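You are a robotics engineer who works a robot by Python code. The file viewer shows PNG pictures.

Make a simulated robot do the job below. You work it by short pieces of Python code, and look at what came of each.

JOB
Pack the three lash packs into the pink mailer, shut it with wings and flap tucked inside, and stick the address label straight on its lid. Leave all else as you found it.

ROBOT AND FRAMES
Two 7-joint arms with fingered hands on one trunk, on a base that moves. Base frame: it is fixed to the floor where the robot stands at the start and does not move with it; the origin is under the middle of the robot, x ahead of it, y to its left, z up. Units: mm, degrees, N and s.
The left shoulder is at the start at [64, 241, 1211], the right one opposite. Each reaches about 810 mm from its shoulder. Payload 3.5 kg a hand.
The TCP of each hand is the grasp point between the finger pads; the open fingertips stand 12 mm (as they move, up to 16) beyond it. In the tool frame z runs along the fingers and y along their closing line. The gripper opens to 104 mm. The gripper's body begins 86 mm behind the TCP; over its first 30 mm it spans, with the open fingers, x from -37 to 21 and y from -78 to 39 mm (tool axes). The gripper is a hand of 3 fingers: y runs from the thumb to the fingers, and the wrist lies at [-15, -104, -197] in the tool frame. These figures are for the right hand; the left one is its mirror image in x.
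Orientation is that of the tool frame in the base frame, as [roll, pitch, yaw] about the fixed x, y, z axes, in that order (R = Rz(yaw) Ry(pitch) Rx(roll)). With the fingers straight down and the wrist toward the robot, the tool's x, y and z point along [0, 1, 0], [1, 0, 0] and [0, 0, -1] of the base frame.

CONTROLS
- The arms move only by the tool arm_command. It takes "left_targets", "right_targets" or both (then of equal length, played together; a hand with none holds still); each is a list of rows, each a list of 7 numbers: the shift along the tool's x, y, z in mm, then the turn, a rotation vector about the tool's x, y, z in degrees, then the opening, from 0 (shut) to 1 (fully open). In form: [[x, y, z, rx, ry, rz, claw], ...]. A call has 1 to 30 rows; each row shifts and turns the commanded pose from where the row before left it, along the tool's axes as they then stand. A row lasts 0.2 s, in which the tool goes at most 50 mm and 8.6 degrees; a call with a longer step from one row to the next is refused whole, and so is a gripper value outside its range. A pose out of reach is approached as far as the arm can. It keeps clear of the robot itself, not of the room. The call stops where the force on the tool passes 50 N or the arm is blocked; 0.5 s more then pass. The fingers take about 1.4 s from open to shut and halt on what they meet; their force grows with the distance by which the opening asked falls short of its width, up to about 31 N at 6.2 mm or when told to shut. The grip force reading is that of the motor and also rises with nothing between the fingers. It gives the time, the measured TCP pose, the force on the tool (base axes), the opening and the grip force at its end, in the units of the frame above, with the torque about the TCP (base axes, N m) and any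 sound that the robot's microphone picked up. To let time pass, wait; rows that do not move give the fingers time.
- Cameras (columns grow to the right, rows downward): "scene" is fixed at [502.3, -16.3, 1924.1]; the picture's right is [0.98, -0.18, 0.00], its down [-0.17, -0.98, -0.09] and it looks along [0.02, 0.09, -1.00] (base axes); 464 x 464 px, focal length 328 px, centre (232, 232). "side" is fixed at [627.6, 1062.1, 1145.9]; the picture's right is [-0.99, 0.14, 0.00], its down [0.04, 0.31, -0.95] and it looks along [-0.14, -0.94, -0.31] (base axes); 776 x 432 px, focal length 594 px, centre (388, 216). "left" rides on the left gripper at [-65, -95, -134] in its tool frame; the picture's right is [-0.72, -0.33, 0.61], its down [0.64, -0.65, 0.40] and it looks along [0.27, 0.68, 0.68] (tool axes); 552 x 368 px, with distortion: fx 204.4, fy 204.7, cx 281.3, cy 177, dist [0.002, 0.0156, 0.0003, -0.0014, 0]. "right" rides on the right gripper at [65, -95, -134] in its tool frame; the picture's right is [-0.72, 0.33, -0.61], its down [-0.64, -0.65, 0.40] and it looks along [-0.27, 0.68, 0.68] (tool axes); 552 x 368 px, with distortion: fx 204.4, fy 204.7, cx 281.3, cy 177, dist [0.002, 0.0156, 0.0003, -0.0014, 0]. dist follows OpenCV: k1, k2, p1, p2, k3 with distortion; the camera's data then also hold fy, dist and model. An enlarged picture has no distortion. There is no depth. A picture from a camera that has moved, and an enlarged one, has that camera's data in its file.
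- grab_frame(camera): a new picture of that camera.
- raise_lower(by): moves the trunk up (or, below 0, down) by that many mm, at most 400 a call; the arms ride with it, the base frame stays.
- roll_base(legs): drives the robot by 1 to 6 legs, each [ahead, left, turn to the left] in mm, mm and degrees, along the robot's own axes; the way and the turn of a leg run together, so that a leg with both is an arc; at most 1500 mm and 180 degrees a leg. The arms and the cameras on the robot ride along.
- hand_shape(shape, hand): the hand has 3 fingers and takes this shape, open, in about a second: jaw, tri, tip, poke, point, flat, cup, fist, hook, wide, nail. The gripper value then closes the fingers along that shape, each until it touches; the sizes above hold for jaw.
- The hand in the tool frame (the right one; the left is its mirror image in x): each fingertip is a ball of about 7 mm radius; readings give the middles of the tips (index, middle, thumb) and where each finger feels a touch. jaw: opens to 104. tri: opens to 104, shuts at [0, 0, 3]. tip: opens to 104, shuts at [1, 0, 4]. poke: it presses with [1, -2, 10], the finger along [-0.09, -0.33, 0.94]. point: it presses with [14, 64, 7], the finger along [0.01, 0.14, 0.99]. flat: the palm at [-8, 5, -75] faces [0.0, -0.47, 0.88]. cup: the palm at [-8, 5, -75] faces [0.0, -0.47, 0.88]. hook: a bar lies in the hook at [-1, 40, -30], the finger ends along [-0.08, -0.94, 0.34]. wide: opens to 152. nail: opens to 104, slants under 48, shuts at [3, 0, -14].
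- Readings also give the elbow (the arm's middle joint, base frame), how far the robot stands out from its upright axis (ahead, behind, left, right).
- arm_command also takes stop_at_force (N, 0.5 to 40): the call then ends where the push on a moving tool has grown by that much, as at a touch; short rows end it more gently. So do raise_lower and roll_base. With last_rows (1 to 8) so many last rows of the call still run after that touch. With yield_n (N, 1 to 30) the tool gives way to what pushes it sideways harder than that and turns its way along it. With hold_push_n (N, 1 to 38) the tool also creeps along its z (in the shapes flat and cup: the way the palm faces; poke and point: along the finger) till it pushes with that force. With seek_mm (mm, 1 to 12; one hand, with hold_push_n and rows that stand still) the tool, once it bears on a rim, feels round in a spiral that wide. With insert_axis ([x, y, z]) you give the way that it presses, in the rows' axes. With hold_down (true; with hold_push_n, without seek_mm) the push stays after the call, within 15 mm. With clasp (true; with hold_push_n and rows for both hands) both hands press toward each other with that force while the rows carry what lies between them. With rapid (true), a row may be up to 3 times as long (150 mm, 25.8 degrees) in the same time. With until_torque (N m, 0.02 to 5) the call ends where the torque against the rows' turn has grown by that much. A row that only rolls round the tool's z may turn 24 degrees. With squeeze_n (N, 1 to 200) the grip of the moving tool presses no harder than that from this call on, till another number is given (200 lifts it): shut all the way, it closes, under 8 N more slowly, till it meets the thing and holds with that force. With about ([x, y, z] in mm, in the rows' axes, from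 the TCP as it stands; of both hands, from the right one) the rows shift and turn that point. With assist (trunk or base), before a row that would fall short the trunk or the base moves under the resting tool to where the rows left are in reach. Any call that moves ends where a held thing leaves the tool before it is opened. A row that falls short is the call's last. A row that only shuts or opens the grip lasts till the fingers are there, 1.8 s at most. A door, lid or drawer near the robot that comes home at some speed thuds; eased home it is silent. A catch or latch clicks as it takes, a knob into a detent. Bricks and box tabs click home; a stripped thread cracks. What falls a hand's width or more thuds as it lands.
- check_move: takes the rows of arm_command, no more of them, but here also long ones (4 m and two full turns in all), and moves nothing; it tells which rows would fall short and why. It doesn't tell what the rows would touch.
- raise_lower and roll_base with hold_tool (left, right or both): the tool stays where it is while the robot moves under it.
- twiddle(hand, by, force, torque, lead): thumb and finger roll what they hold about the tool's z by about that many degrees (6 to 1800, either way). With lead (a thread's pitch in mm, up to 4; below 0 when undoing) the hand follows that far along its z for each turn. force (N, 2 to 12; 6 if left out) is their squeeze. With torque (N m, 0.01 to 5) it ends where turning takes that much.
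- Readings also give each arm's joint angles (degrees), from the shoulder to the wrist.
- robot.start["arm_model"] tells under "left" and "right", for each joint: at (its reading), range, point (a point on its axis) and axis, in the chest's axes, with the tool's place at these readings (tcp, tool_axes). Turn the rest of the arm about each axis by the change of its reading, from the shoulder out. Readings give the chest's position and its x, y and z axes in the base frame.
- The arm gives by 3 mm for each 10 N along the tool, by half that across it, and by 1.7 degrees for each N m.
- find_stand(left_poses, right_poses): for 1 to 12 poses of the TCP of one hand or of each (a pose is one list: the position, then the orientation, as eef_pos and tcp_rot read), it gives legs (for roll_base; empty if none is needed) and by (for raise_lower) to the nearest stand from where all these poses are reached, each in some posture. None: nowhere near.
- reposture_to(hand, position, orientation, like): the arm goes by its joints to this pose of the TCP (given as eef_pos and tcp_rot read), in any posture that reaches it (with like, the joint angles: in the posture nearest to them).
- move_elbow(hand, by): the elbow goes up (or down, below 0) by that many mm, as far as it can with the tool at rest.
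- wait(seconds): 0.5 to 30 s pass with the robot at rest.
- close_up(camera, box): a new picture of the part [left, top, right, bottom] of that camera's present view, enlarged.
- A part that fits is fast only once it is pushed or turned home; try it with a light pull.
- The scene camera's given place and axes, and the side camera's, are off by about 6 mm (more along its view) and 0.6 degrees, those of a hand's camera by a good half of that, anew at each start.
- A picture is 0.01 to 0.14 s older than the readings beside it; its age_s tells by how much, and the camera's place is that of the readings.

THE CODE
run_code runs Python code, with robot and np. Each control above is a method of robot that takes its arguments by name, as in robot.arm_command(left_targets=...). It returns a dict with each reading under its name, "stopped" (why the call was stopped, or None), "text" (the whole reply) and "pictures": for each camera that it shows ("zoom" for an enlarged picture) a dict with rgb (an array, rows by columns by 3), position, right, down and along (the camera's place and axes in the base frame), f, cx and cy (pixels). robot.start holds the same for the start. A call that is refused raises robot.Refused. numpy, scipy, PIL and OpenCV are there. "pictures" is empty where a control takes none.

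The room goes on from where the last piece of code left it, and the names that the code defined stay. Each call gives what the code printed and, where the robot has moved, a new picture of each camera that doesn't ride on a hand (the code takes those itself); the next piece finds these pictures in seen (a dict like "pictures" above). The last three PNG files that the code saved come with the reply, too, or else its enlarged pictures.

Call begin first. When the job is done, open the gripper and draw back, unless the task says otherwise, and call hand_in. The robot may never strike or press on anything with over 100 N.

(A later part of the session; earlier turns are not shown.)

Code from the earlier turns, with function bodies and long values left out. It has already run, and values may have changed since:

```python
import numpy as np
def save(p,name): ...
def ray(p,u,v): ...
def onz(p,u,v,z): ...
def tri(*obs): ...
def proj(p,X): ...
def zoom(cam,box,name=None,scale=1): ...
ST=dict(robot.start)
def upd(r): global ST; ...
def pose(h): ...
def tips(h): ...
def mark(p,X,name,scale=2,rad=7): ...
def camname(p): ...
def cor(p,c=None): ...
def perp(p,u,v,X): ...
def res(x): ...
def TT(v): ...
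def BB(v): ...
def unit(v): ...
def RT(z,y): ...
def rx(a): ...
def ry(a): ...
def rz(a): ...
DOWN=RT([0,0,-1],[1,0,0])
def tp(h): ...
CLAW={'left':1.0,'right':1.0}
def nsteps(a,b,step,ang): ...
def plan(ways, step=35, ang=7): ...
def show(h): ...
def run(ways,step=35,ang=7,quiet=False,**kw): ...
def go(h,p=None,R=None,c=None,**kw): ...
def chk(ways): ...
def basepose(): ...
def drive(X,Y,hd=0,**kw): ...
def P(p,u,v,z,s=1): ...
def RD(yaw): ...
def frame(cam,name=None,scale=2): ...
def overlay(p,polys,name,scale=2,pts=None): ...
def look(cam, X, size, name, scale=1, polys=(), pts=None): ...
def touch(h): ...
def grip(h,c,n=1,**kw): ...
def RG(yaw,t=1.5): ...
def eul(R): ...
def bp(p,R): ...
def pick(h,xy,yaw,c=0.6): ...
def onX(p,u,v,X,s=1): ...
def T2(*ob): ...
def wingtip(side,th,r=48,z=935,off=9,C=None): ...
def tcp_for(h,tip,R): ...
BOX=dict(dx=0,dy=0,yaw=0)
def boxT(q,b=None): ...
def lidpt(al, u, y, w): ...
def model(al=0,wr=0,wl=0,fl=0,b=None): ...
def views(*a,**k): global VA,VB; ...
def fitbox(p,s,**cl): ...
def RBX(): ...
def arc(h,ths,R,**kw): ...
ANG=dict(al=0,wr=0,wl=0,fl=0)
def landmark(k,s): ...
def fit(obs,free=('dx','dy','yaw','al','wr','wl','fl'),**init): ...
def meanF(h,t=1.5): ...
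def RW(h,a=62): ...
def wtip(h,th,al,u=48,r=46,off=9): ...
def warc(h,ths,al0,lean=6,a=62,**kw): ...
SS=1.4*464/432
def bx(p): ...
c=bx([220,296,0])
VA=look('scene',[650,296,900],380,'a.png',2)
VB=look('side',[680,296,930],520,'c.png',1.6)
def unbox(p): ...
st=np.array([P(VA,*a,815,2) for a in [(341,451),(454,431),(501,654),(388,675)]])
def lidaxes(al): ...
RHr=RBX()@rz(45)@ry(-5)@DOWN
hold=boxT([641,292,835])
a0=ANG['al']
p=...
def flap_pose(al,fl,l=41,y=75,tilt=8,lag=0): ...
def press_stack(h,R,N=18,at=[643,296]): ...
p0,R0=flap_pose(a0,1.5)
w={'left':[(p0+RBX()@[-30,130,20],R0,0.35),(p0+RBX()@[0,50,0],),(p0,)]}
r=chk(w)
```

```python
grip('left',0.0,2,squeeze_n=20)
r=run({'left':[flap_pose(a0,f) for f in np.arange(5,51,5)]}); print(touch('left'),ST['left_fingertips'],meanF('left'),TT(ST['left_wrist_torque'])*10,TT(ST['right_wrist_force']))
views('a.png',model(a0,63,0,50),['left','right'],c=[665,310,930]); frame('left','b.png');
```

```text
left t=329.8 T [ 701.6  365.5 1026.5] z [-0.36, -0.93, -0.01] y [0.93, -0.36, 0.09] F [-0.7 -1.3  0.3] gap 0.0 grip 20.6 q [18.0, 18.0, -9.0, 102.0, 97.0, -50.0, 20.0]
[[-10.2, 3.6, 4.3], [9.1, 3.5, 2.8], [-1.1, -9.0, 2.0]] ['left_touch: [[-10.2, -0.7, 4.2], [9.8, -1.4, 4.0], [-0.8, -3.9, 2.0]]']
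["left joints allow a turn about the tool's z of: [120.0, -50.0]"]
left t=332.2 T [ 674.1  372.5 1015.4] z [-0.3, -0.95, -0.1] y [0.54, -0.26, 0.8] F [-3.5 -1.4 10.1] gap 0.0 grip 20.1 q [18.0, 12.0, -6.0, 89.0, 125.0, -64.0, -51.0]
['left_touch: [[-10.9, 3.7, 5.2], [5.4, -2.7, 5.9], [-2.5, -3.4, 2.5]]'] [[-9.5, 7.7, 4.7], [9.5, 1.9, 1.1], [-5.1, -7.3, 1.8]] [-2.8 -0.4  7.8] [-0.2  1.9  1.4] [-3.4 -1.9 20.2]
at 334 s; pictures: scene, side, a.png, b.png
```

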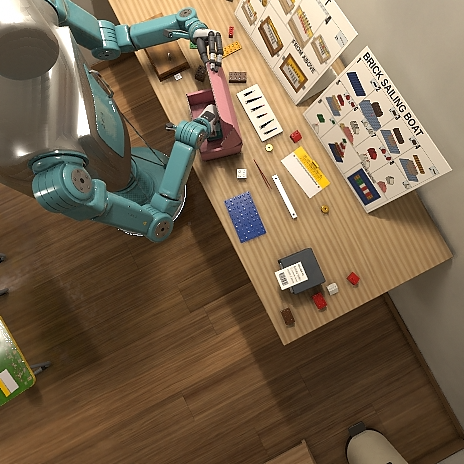

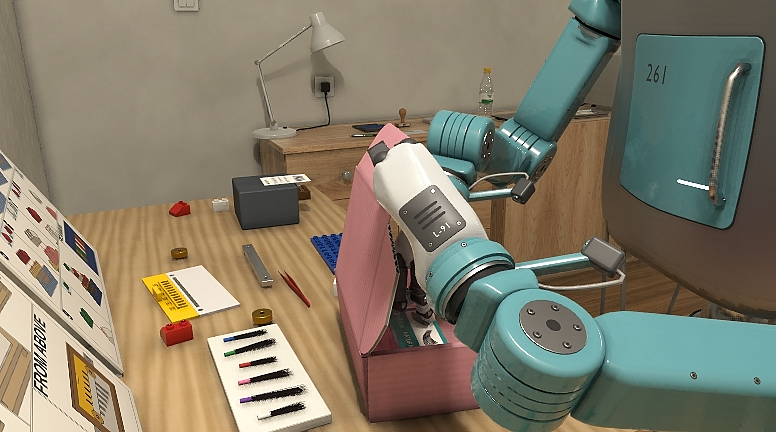

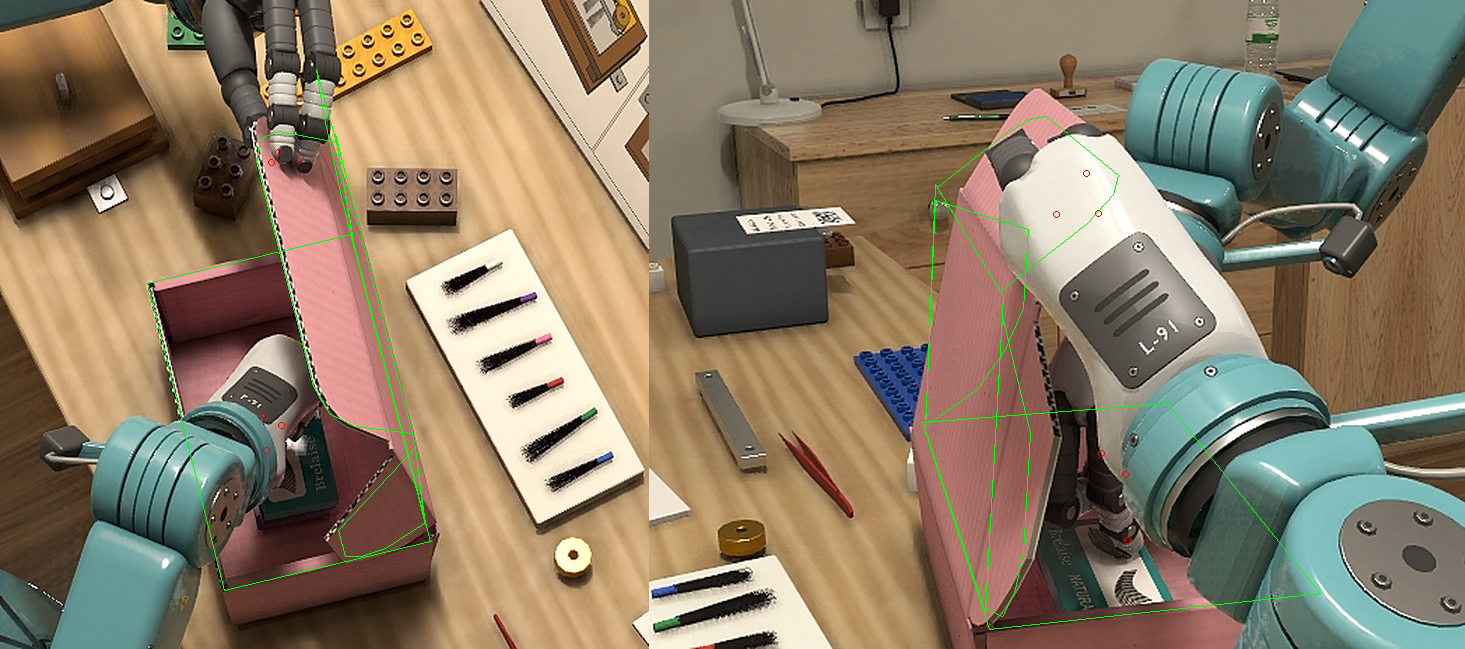

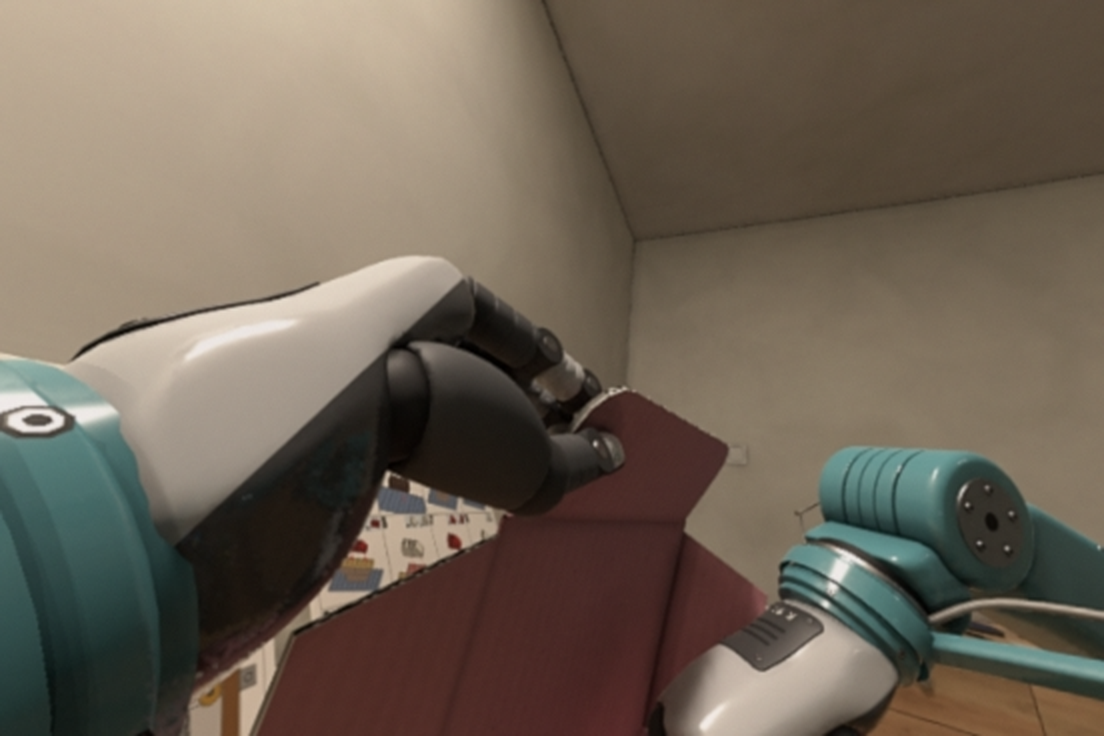

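```python
r=run({'left':[flap_pose(a0,f) for f in np.arange(55,66,5)]}); print(touch('left'),meanF('left',1))
r=run({'left':[flap_pose(a0,f) for f in np.arange(70,81,5)]}); print(touch('left'),ST['left_fingertips'],meanF('left'),TT(ST['left_wrist_torque'])*10,TT(ST['right_wrist_force']),TT(ST['left_elbow']))
views('a.png',model(a0,63,0,80),['left','right'],c=[665,310,930]); frame('left','b.png'); frame('right','c.png');
```

```text
["left joints allow a turn about the tool's z of: [110.0, -60.0]"]
left t=334.9 T [ 670.8  374.5 1001.3] z [-0.27, -0.95, -0.13] y [0.32, -0.22, 0.92] F [-3.2 -0.1  4.7] gap 0.0 grip 19.7 q [21.0, 12.0, -7.0, 81.0, 130.0, -73.0, -70.0]
['left_touch: [[-9.2, 0.8, 5.0], [8.2, 0.5, 5.7], [0.3, -1.7, 2.2]]'] [-2.4 -1.6  4.5]
["left joints allow a turn about the tool's z of: [100.0, -70.0]"]
left t=337.1 T [666.1 374.4 989.4] z [-0.24, -0.96, -0.13] y [0.08, -0.16, 0.98] F [-1.3 -1.5  4.3] gap 0.0 grip 20.4 q [25.0, 10.0, -6.0, 74.0, 130.0, -84.0, -85.0]
['left_touch: [[-9.6, -0.2, 5.0], [8.4, 1.2, 4.8], [1.0, -3.1, 0.8]]'] [[-9.1, 4.1, 3.5], [8.1, 4.1, 4.3], [1.8, -8.7, 2.7]] [-1.3 -1.4  4.2] [-0.7  0.3  0.6] [ 1.9  1.7 17.4] [453.7 646.9 936.8]
at 339 s; pictures: scene, side, a.png, b.png, c.png
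```

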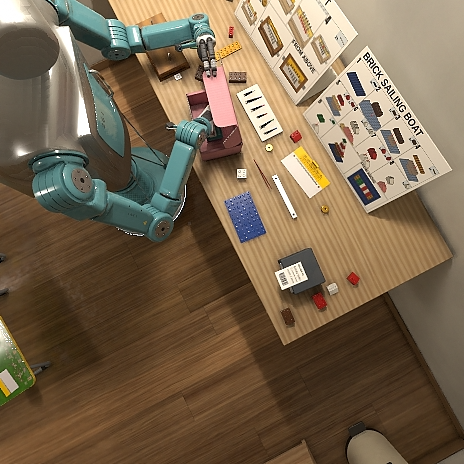

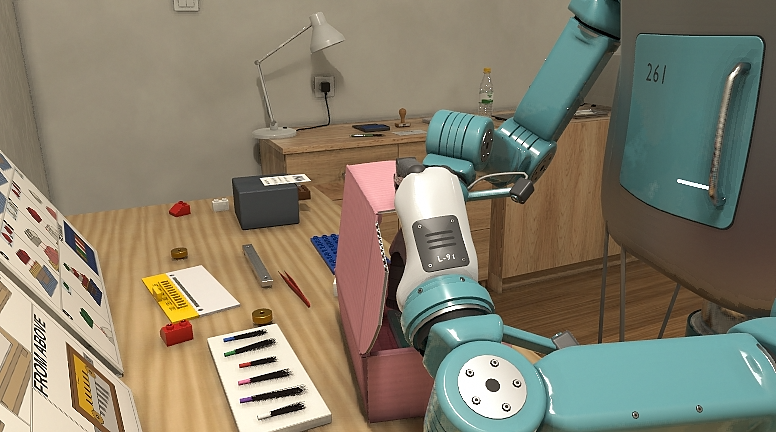

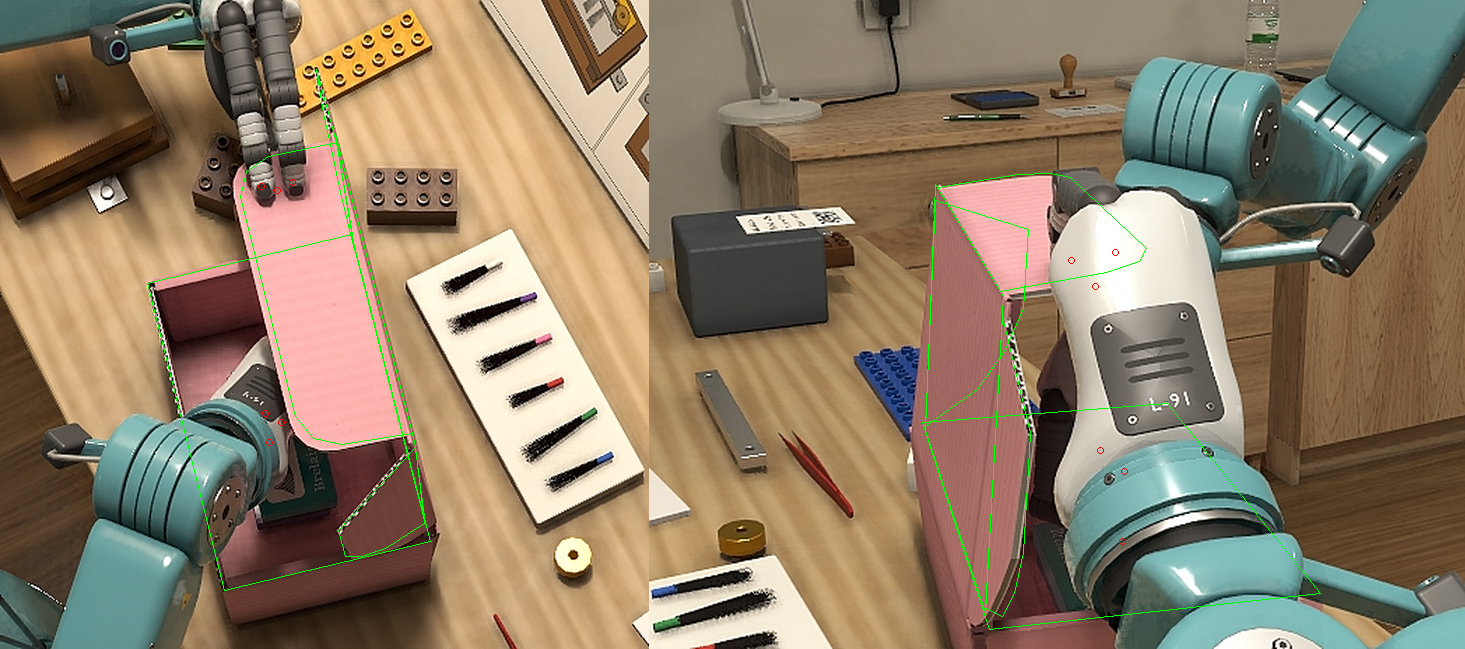

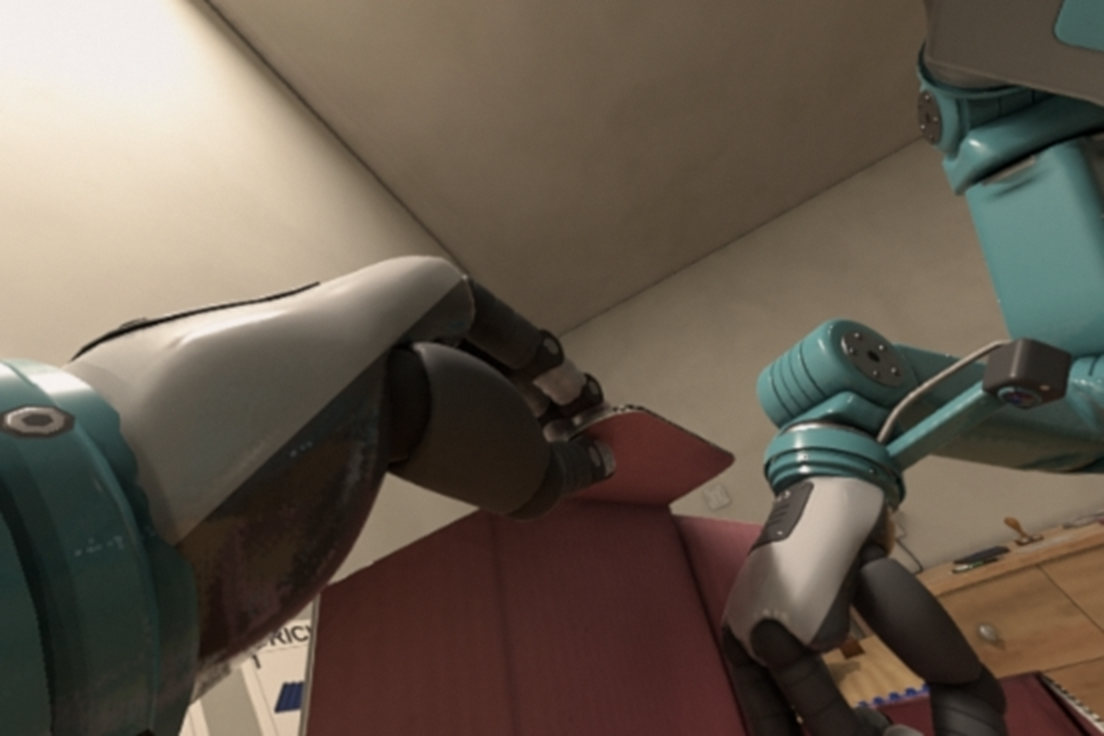

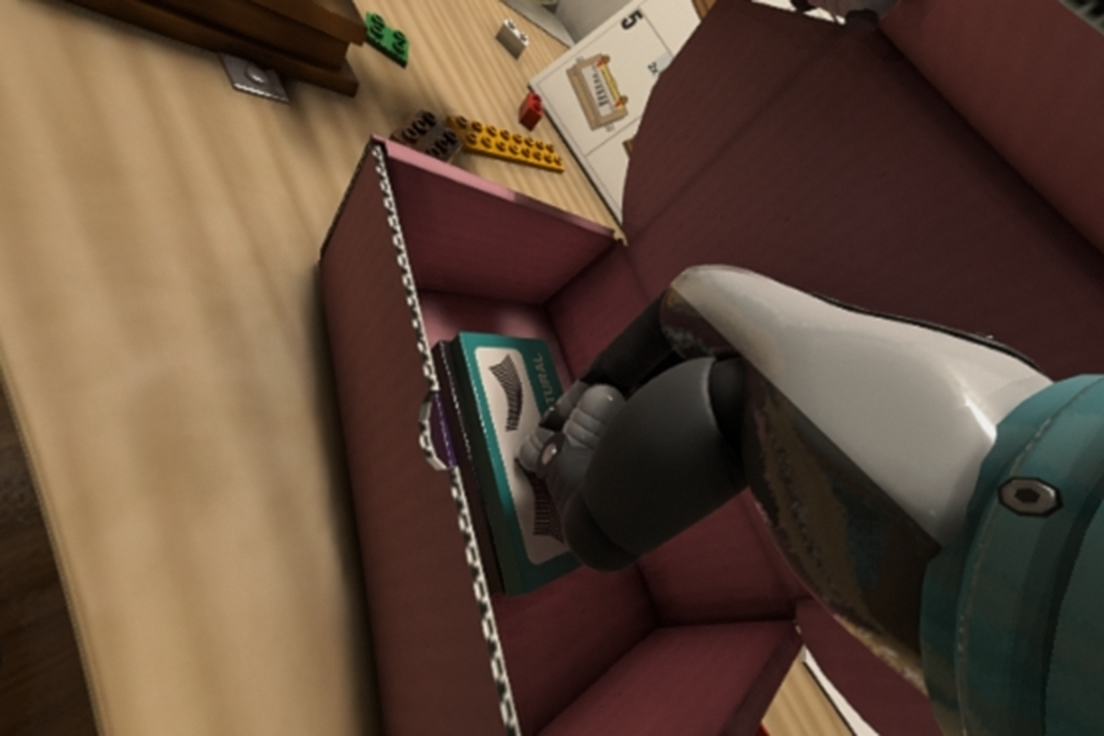

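```python
r=run({'left':[flap_pose(a0+2,f-2,lag=(f-80)*0.6) for f in [84,88,92,96,100]]}); print(touch('left'),meanF('left',1),TT(ST['left_wrist_torque'])*10)
views('a.png',model(a0+2,63,0,98),['left','right'],c=[665,310,930])
r=run({'left':[flap_pose(a0+2,f-2,lag=max(0,f-80)*0.6) for f in [95,90,85,80,75,72]]}); print(touch('left'),meanF('left',1),TT(ST['left_wrist_torque'])*10)
grip('left',0.35,2)
p,R=tp('left'); go('left',p+RBX()@[-10,70,15],step=15)
views('b.png',model(a0,63,0,70),['left','right'],c=[665,310,930]);
```

```text
["left joints allow a turn about the tool's z of: [90.0, -80.0]"]
left t=340.0 T [665.  376.7 976.7] z [-0.22, -0.97, -0.14] y [-0.06, -0.13, 0.99] F [-1.3 -0.6  5.3] gap 0.0 grip 20.3 q [26.0, 9.0, -5.0, 69.0, 129.0, -90.0, -94.0]
['left_touch: [[-8.2, -1.8, 3.7], [8.5, 1.8, 5.6], [-0.4, -3.1, 1.2]]'] [-1.9 -1.   6.1] [-0.9 -0.5  0. ]
["left joints allow a turn about the tool's z of: [110.0, -60.0]"]
left t=342.6 T [663.  375.2 993.8] z [-0.26, -0.95, -0.15] y [0.21, -0.21, 0.96] F [0.5 2.3 0.4] gap 0.0 grip 19.8 q [21.0, 11.0, -7.0, 80.0, 130.0, -77.0, -76.0]
['left_touch: [[-10.4, -2.2, 4.2], [8.7, -0.8, 3.7], [-1.3, -5.2, 1.7]]'] [0.7 1.4 0.2] [-0.4 -0.3  0. ]
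left t=345.1 T [663.1 373.8 994.1] z [-0.26, -0.96, -0.15] y [0.21, -0.2, 0.96] F [-0.2 -0.  -0.8] gap 36.8 grip 0.1 q [21.0, 11.0, -7.0, 80.0, 130.0, -77.0, -76.0]
[[-9.1, 25.8, 3.2], [8.5, 25.0, 3.9], [0.1, -25.3, 3.2]] []
["left joints allow a turn about the tool's z of: [100.0, -90.0]"]
left t=346.9 T [ 670.   445.2 1009.3] z [-0.25, -0.96, -0.15] y [0.21, -0.2, 0.96] F [0.8 0.2 0.3] gap 37.0 grip 0.0 q [20.0, 18.0, -0.0, 82.0, 134.0, -82.0, -72.0]
at 347 s; pictures: scene, side, a.png, b.png
```

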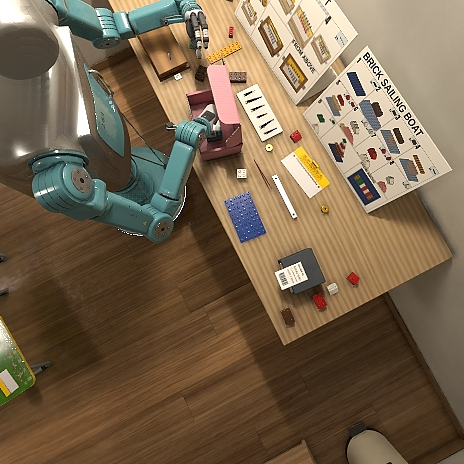

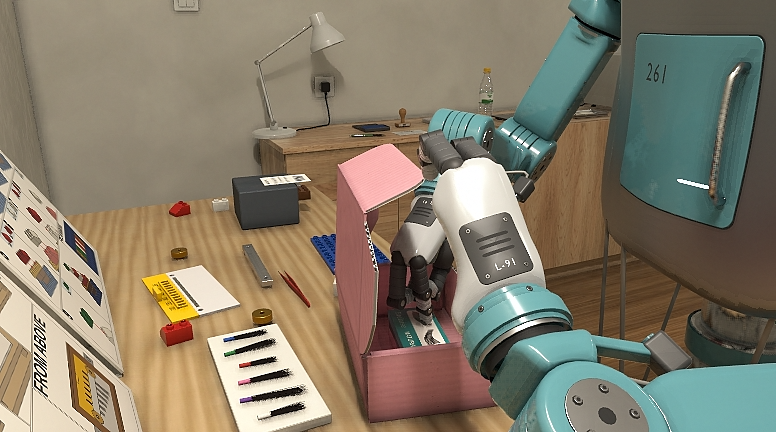

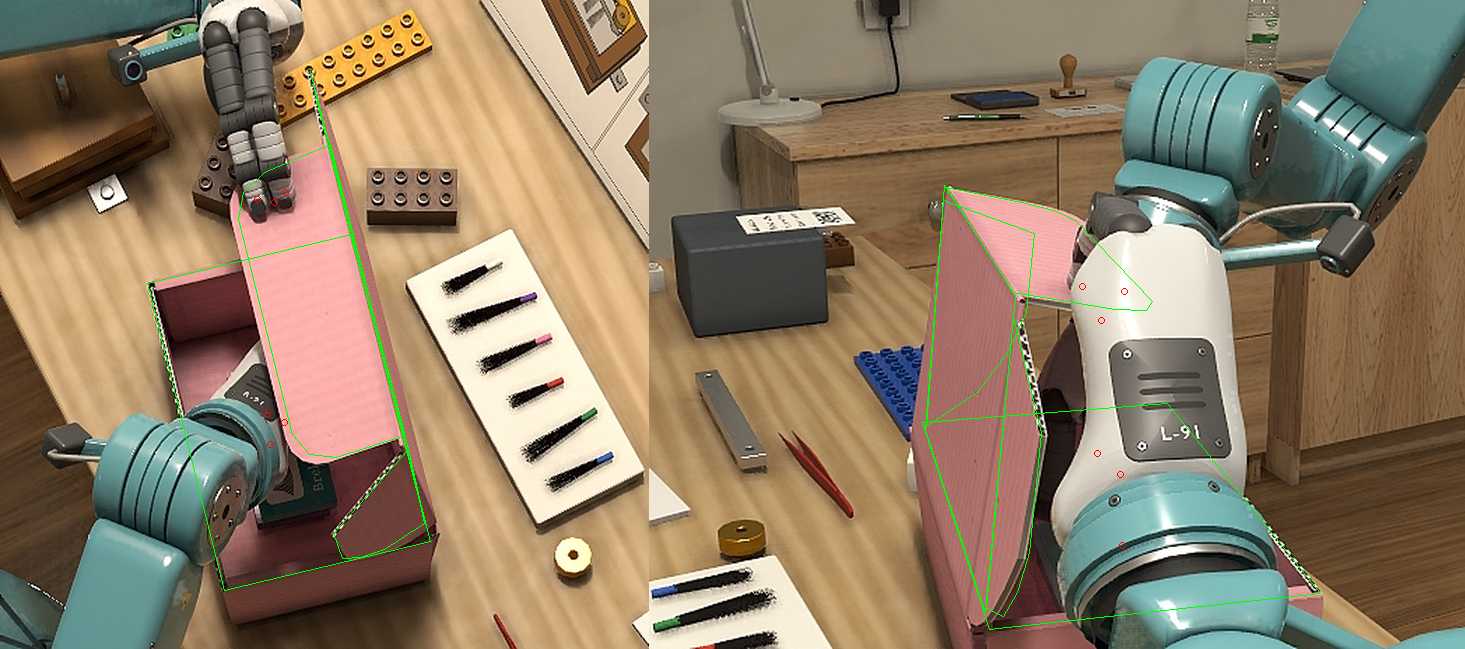

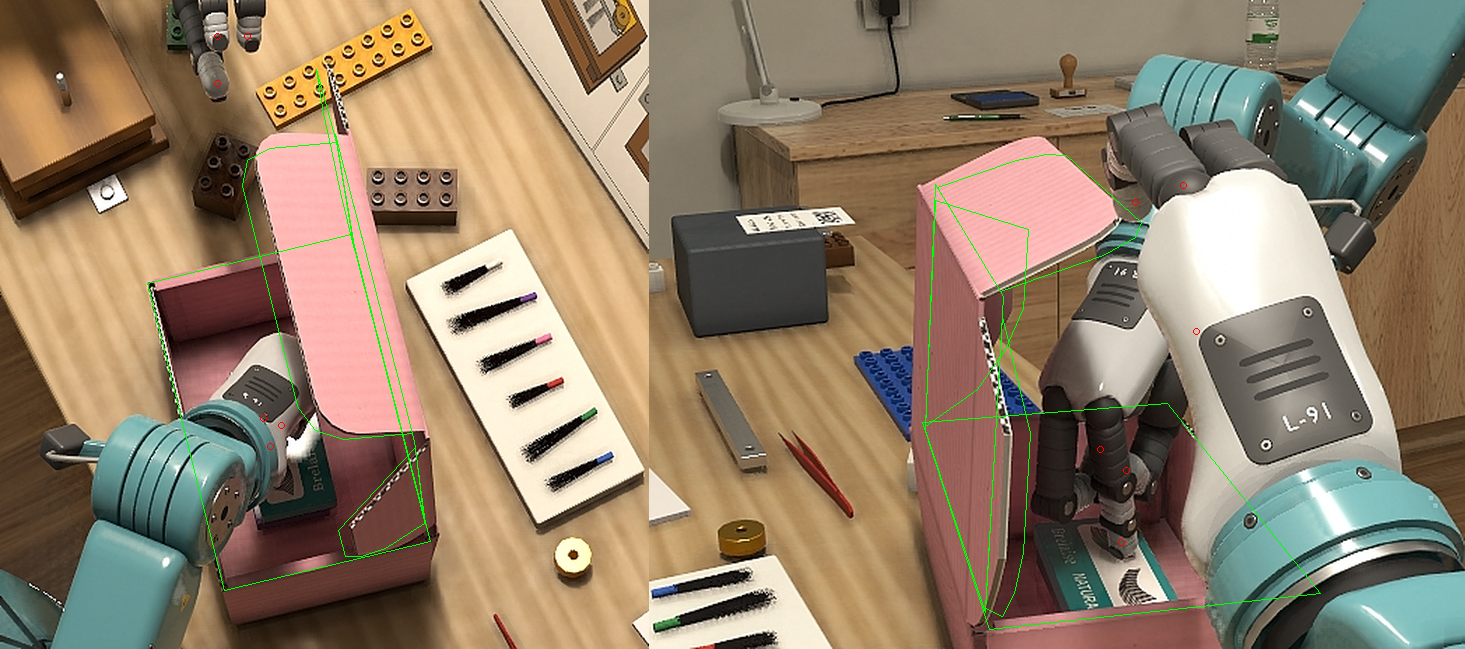

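```python
p,R=tp('left'); go('left',p+RBX()@[-40,40,30],RBX()@RW('left',50))
a=look('side',bx([718,400,820]),170,'a.png',1.3,polys=model(**ANG)[:1])
b=look('scene',bx([710,195,840]),150,'b.png',1.6,polys=model(**ANG)[:1])
F=frame('left','c.png')
```

```text
["left joints allow a turn about the tool's z of: [130.0, -210.0]"]
left t=349.1 T [ 639.7  492.1 1037.9] z [-0.18, -0.74, -0.65] y [-0.14, -0.63, 0.76] F [-0.3  0.8 -0.4] gap 37.0 grip 0.1 q [22.0, 37.0, -1.0, 103.0, 124.0, -83.0, -64.0]
at 349 s; pictures: scene, side, a.png, b.png, c.png
```

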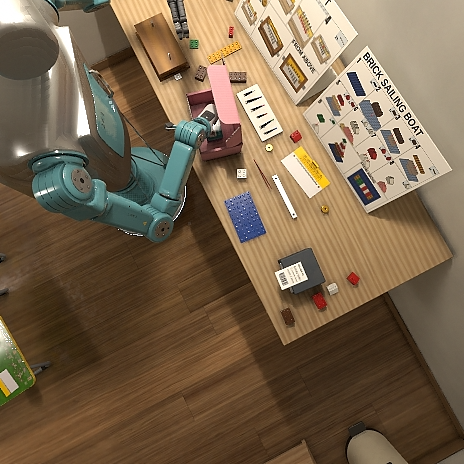

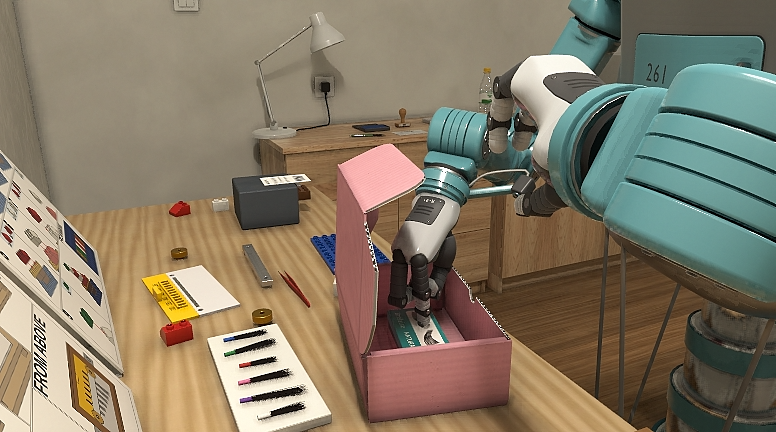

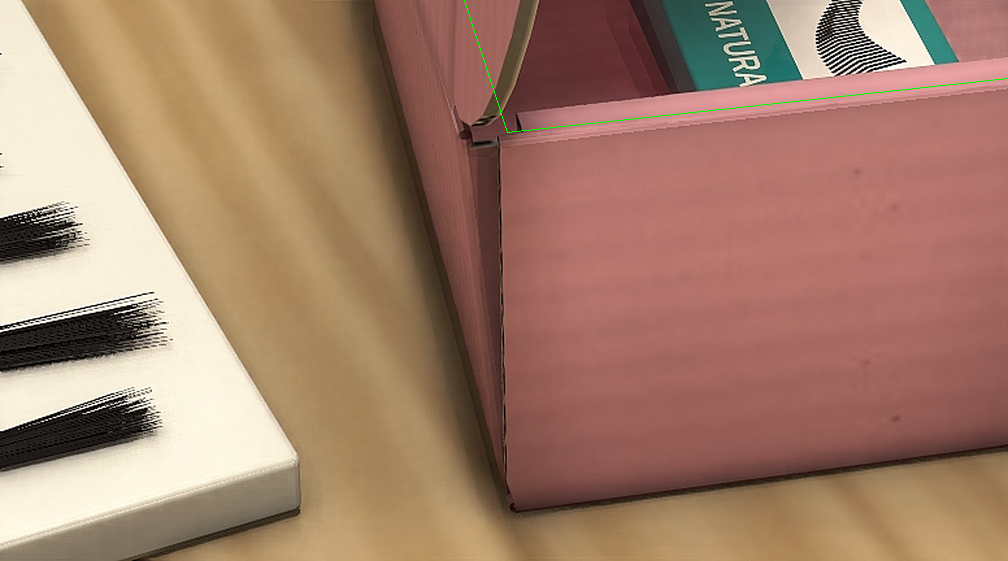

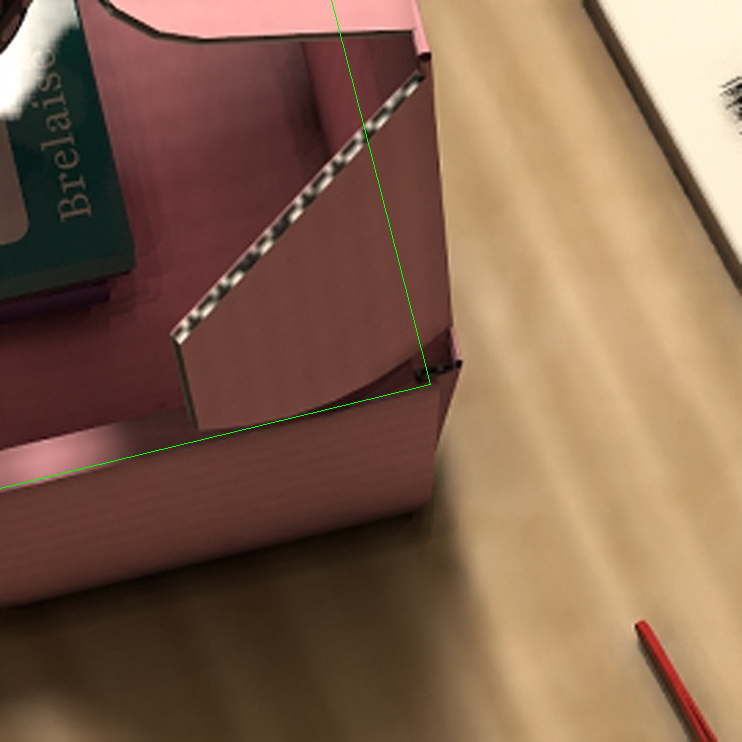

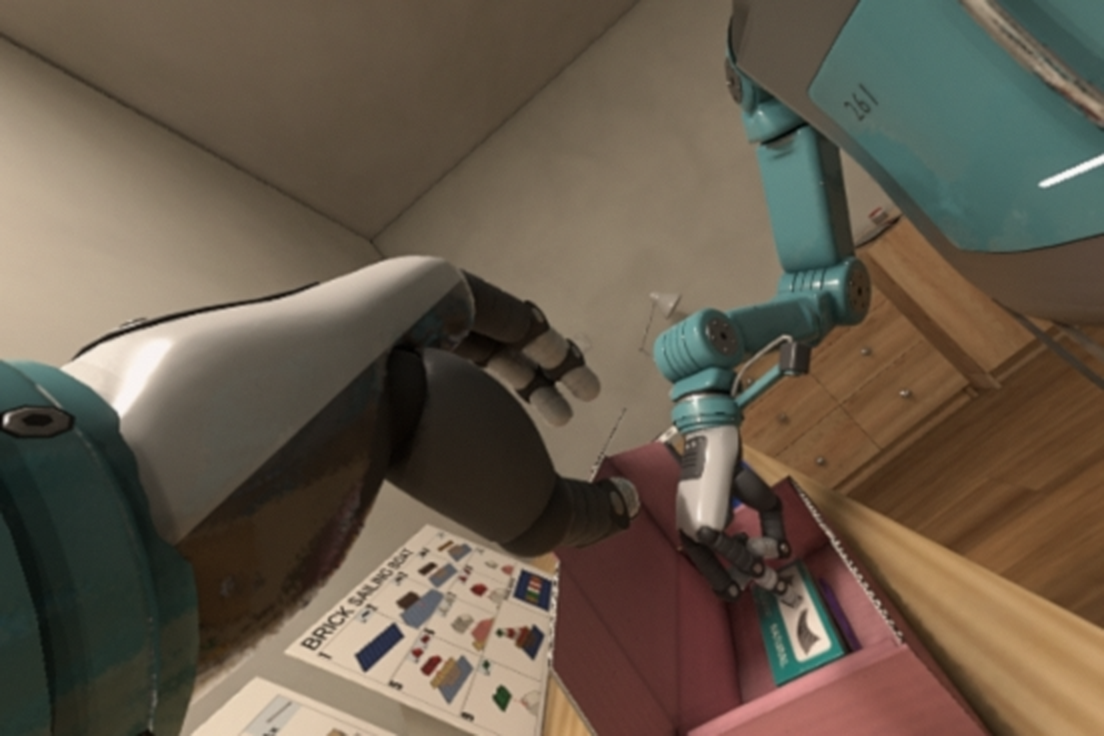

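```python
HX=6.0
def lidpt(al,u,y,w):
    a=np.radians(al); return np.array([718+HX-u*np.sin(a)-w*np.cos(a),296+y,853+u*np.cos(a)-w*np.sin(a)])
fit([(VA,1.4,dict(FL=(150,286),LCr=(428,436),WRt=(350,526))),(VB,SS,dict(LCl=(983-449,293),LCr=(920-449,187),WLt=(1008-449,435),FTr=(1040-449,137)))],free=('al','wr','wl','fl'),fl=66)
upd(robot.hand_shape(shape='poke',hand='left')); CLAW['left']=1
def warc(h,ths,al0,lean=6,a=62,yaw0=0,**kw):
    s=-1 if h=='right' else 1; out=[]
    for t in ths:
        R=RBX()@rz(s*(yaw0+max(0,t-90)*0.5))@RW(h,a); al=al0+lean*np.clip(t/20,0,1)*np.cos(np.radians(min(t,110)))
        out.append((tcp_for(h,wtip(h,t,al,**kw),R),R))
    return out
a0=ANG['al']
w=warc('left',[-20],a0,a=55); w=[(w[0][0]+RBX()@[-20,110,90],w[0][1]),(w[0][0]+RBX()@[5,50,30],w[0][1])]+w
r=chk({'left':w+warc('left',[0,45,90],a0,a=55)})
```

```text
{'dx': -18.1, 'dy': 9.7, 'yaw': -13.1, 'al': 2.6, 'wr': 63.8, 'wl': -0.3, 'fl': 61.7} res [2.7 0.7 0.8 1.5 0.8 0.1 0.8]
every row is in reach
left fingertips at the last pose, as now bent (base frame): [[538.0, 576.0, 904.0], [547.0, 620.0, 924.0], [527.0, 610.0, 923.0]]
at 351 s; pictures: scene, side
```

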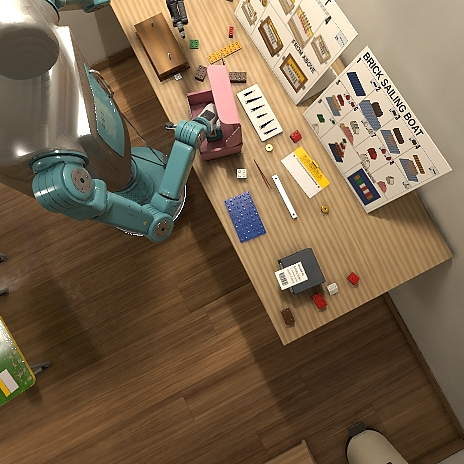

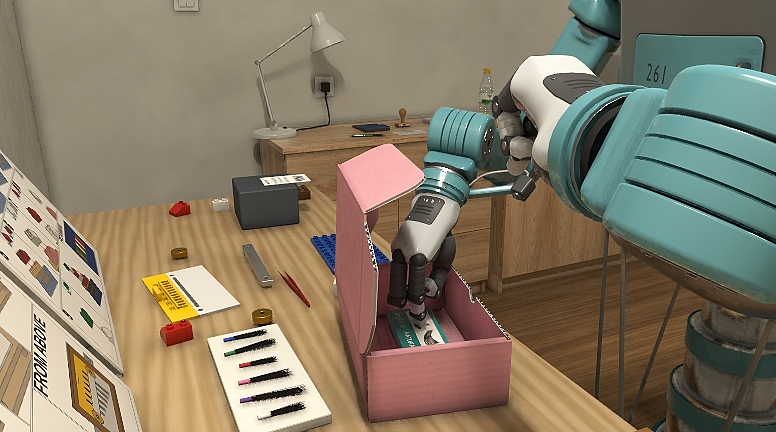

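```python
run({'left':w},step=25); print(ST['left_fingertips'],TT(ST['left_elbow']))
run({'left':warc('left',np.arange(-10,46,5),a0,lean=10,a=55)}); print(touch('left'),meanF('left',1))
views('a.png',model(a0+7,63,45,62),['left','right'],c=[665,310,910]); frame('left','b.png');
```

```text
["left joints allow a turn about the tool's z of: [10.0, -250.0]"]
left t=354.6 T [759.  418.8 905.5] z [-0.19, -0.8, -0.58] y [-0.13, -0.56, 0.82] F [-0.4 -0.6  0.1] gap 0.1 grip 0.1 q [50.0, 16.0, -13.0, 37.0, 112.0, -96.0, -101.0]
[[-3.2, -0.2, 2.8], [8.7, -4.0, -47.1], [-6.3, -3.1, -40.4]] [ 557.   655.3 1016.6]
["left joints allow a turn about the tool's z of: [90.0, -70.0]"]
left t=357.4 T [704.8 431.3 898.4] z [-0.18, -0.79, -0.58] y [-0.13, -0.56, 0.82] F [ 2.7  1.1 -0.3] gap 0.1 grip 0.0 q [33.0, 22.0, -12.0, 63.0, 116.0, -90.0, -93.0]
['left_touch: [[-4.8, 1.8, 10.6], -, -]'] [2.7 0.8 0.1]
at 358 s; pictures: scene, side, a.png, b.png
```

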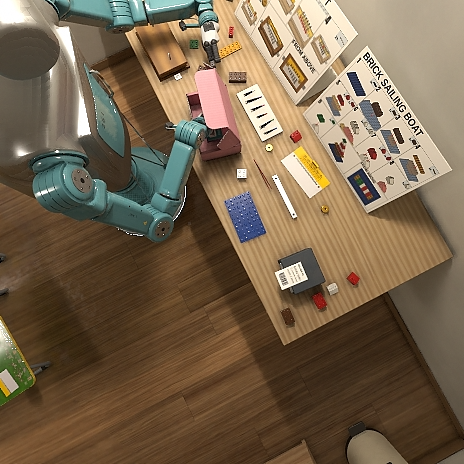

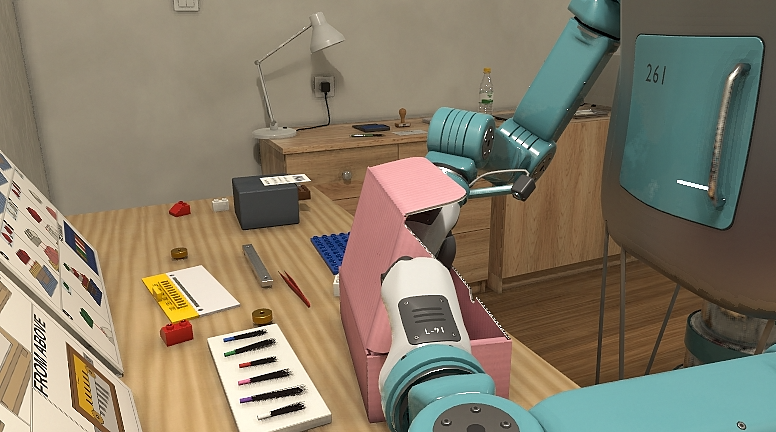

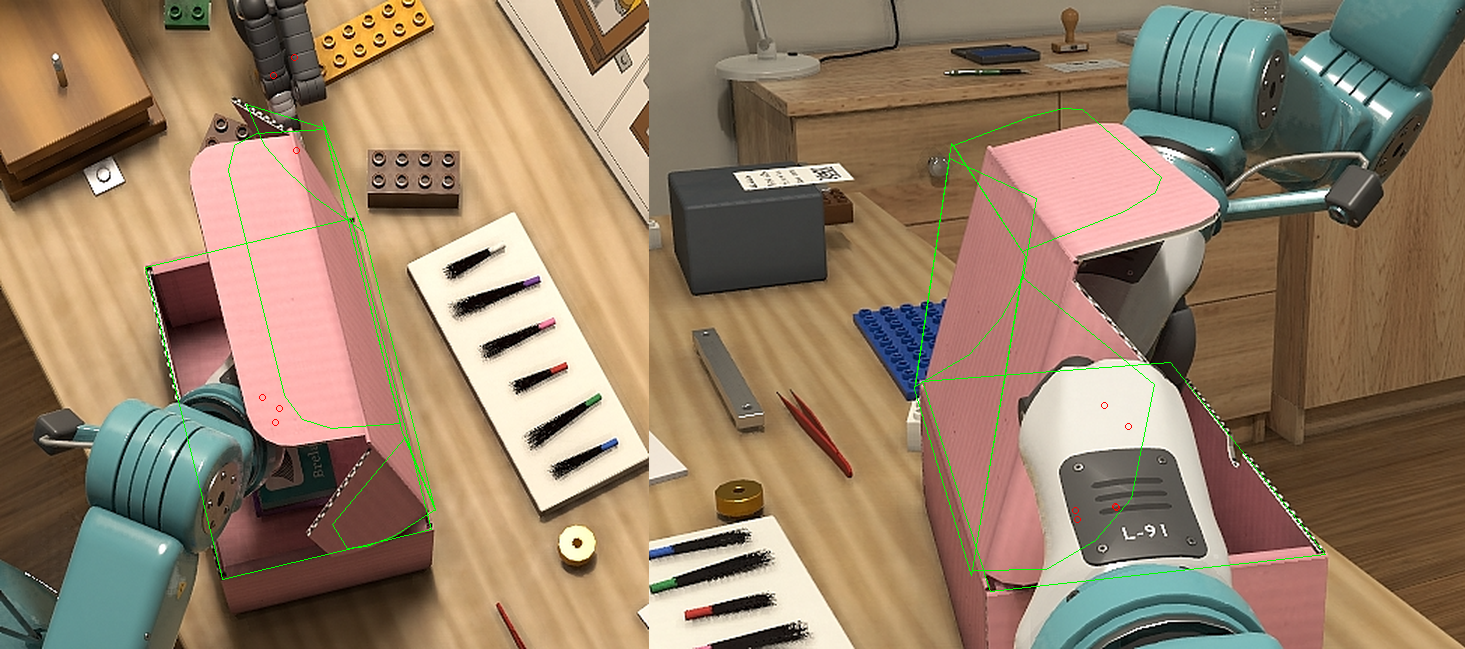

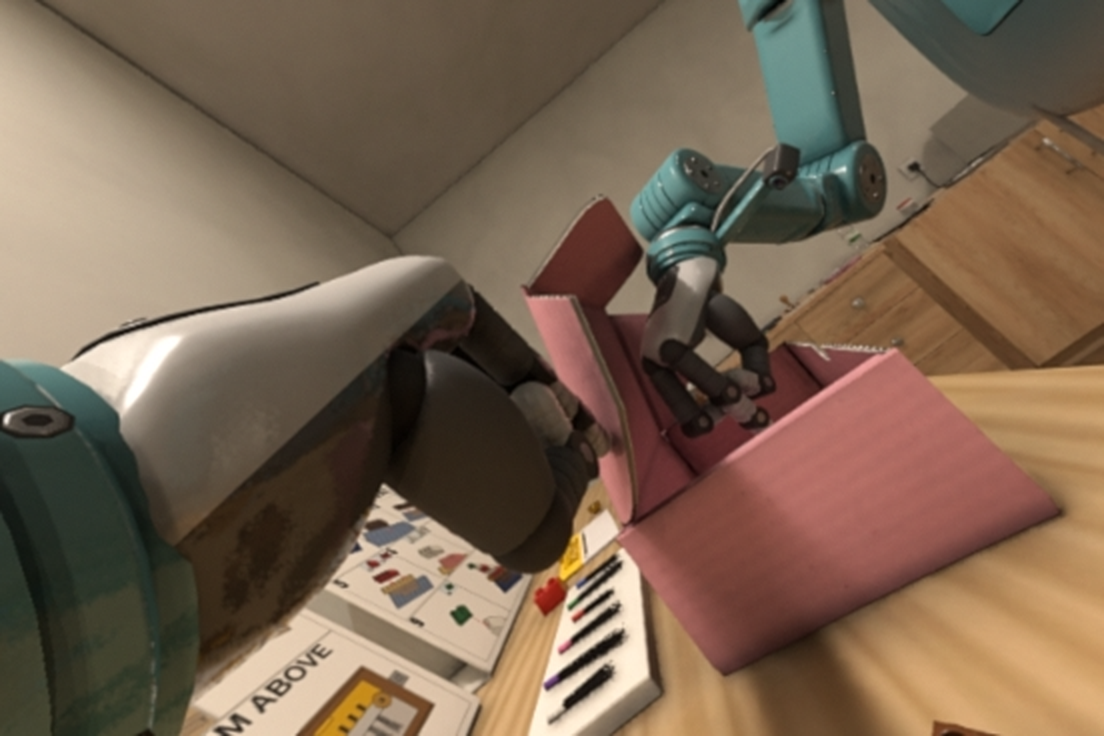

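```python
HX=0.0
fit([(VA,1.4,dict(LCr=(369,441),WRt=(309,533),LCl=(290,134),WLt=(235,101))),(VB,SS,dict(LCl=(1077-449,262),LCr=(991-449,148)))],free=('al','wr','wl'),al=15,wl=30)
def inlid(p,al):
    q=unbox(p)-[718+HX,296,853]; U,N=lidaxes(al); return np.array([q@U,q[1],-q@N])
q=inlid(TT(tips('left'))[0],ANG['al']); t=np.radians(ANG['wl']); print(q,'r',(q[1]-96.5)*np.cos(t)+q[2]*np.sin(t),'off',(q[1]-96.5)*np.sin(t)-q[2]*np.cos(t))
```

```text
{'dx': -18.1, 'dy': 9.7, 'yaw': -13.1, 'al': 15.5, 'wr': 63.5, 'wl': 33.7, 'fl': 61.7} res [0.3 2.4 0.8 2.  1.  0.6]
[ 48.4 137.1  15.2] r 42.14884187549187 off 9.890328232635936
at 358 s; pictures: none, as the robot has not moved
```

```python
run({'left':warc('left',np.arange(38,79,5),9,lean=8,a=55,r=43,off=9.5)}); print(touch('left'),meanF('left',1))
views('a.png',model(10,63,80,62),['left','right'],c=[665,310,910])
run({'left':warc('left',[70,60,50,40,30],9,lean=0,a=55,r=43)})
p,R=tp('left'); go('left',p+RBX()@[-10,60,50])
p,R=tp('right'); go('right',p+[0,0,15],step=5)
run({'right':[(boxT([615,280,880]),),(boxT([570,230,930]),),(boxT([570,120,960]),RBX()@RW('right',45))]},step=20)
views('b.png',model(9,63,56,62),c=[665,310,910]);
```

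```text
["left joints allow a turn about the tool's z of: [100.0, -70.0]"]
left t=360.7 T [677.4 415.5 892.6] z [-0.19, -0.8, -0.57] y [-0.13, -0.55, 0.82] F [1.5 1.4 0.8] gap 0.1 grip 0.0 q [28.0, 20.0, -12.0, 70.0, 116.0, -86.0, -92.0]
['left_touch: [[-5.0, 4.4, 10.6], -, -]'] [-0.1  1.1  1.5]
["left joints allow a turn about the tool's z of: [80.0, -250.0]"]
left t=363.3 T [709.2 431.7 899.9] z [-0.19, -0.8, -0.57] y [-0.13, -0.56, 0.82] F [ 0.1 -0.2  0.2] gap 0.1 grip 0.0 q [35.0, 21.0, -12.0, 60.0, 116.0, -91.0, -94.0]
["left joints allow a turn about the tool's z of: [90.0, -240.0]"]
left t=364.7 T [713.9 493.7 949.4] z [-0.18, -0.8, -0.57] y [-0.13, -0.56, 0.82] F [-0.5  0.6  0.3] gap 0.1 grip 0.1 q [34.0, 29.0, -8.0, 67.0, 122.0, -94.0, -87.0]
["right joints allow a turn about the tool's z of: [60.0, -200.0]"]
right t=366.1 T [622.7 304.3 826.5] z [0.07, 0.05, -1.0] y [0.85, 0.52, 0.09] F [-0.4  0.2  1.5] gap 0.0 grip 0.1 q [27.0, 18.0, -47.0, 112.0, 22.0, -68.0, 10.0]
["right joints allow a turn about the tool's z of: [60.0, -130.0]"]
right t=370.2 T [513.6 150.8 959.3] z [0.16, 0.69, -0.71] y [0.15, 0.69, 0.71] F [-0.5  0.4  0.9] gap 0.0 grip 0.2 q [9.0, 48.0, -8.0, 108.0, 127.0, -74.0, -79.0]
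at 370 s; pictures: scene, side, a.png, b.png
```

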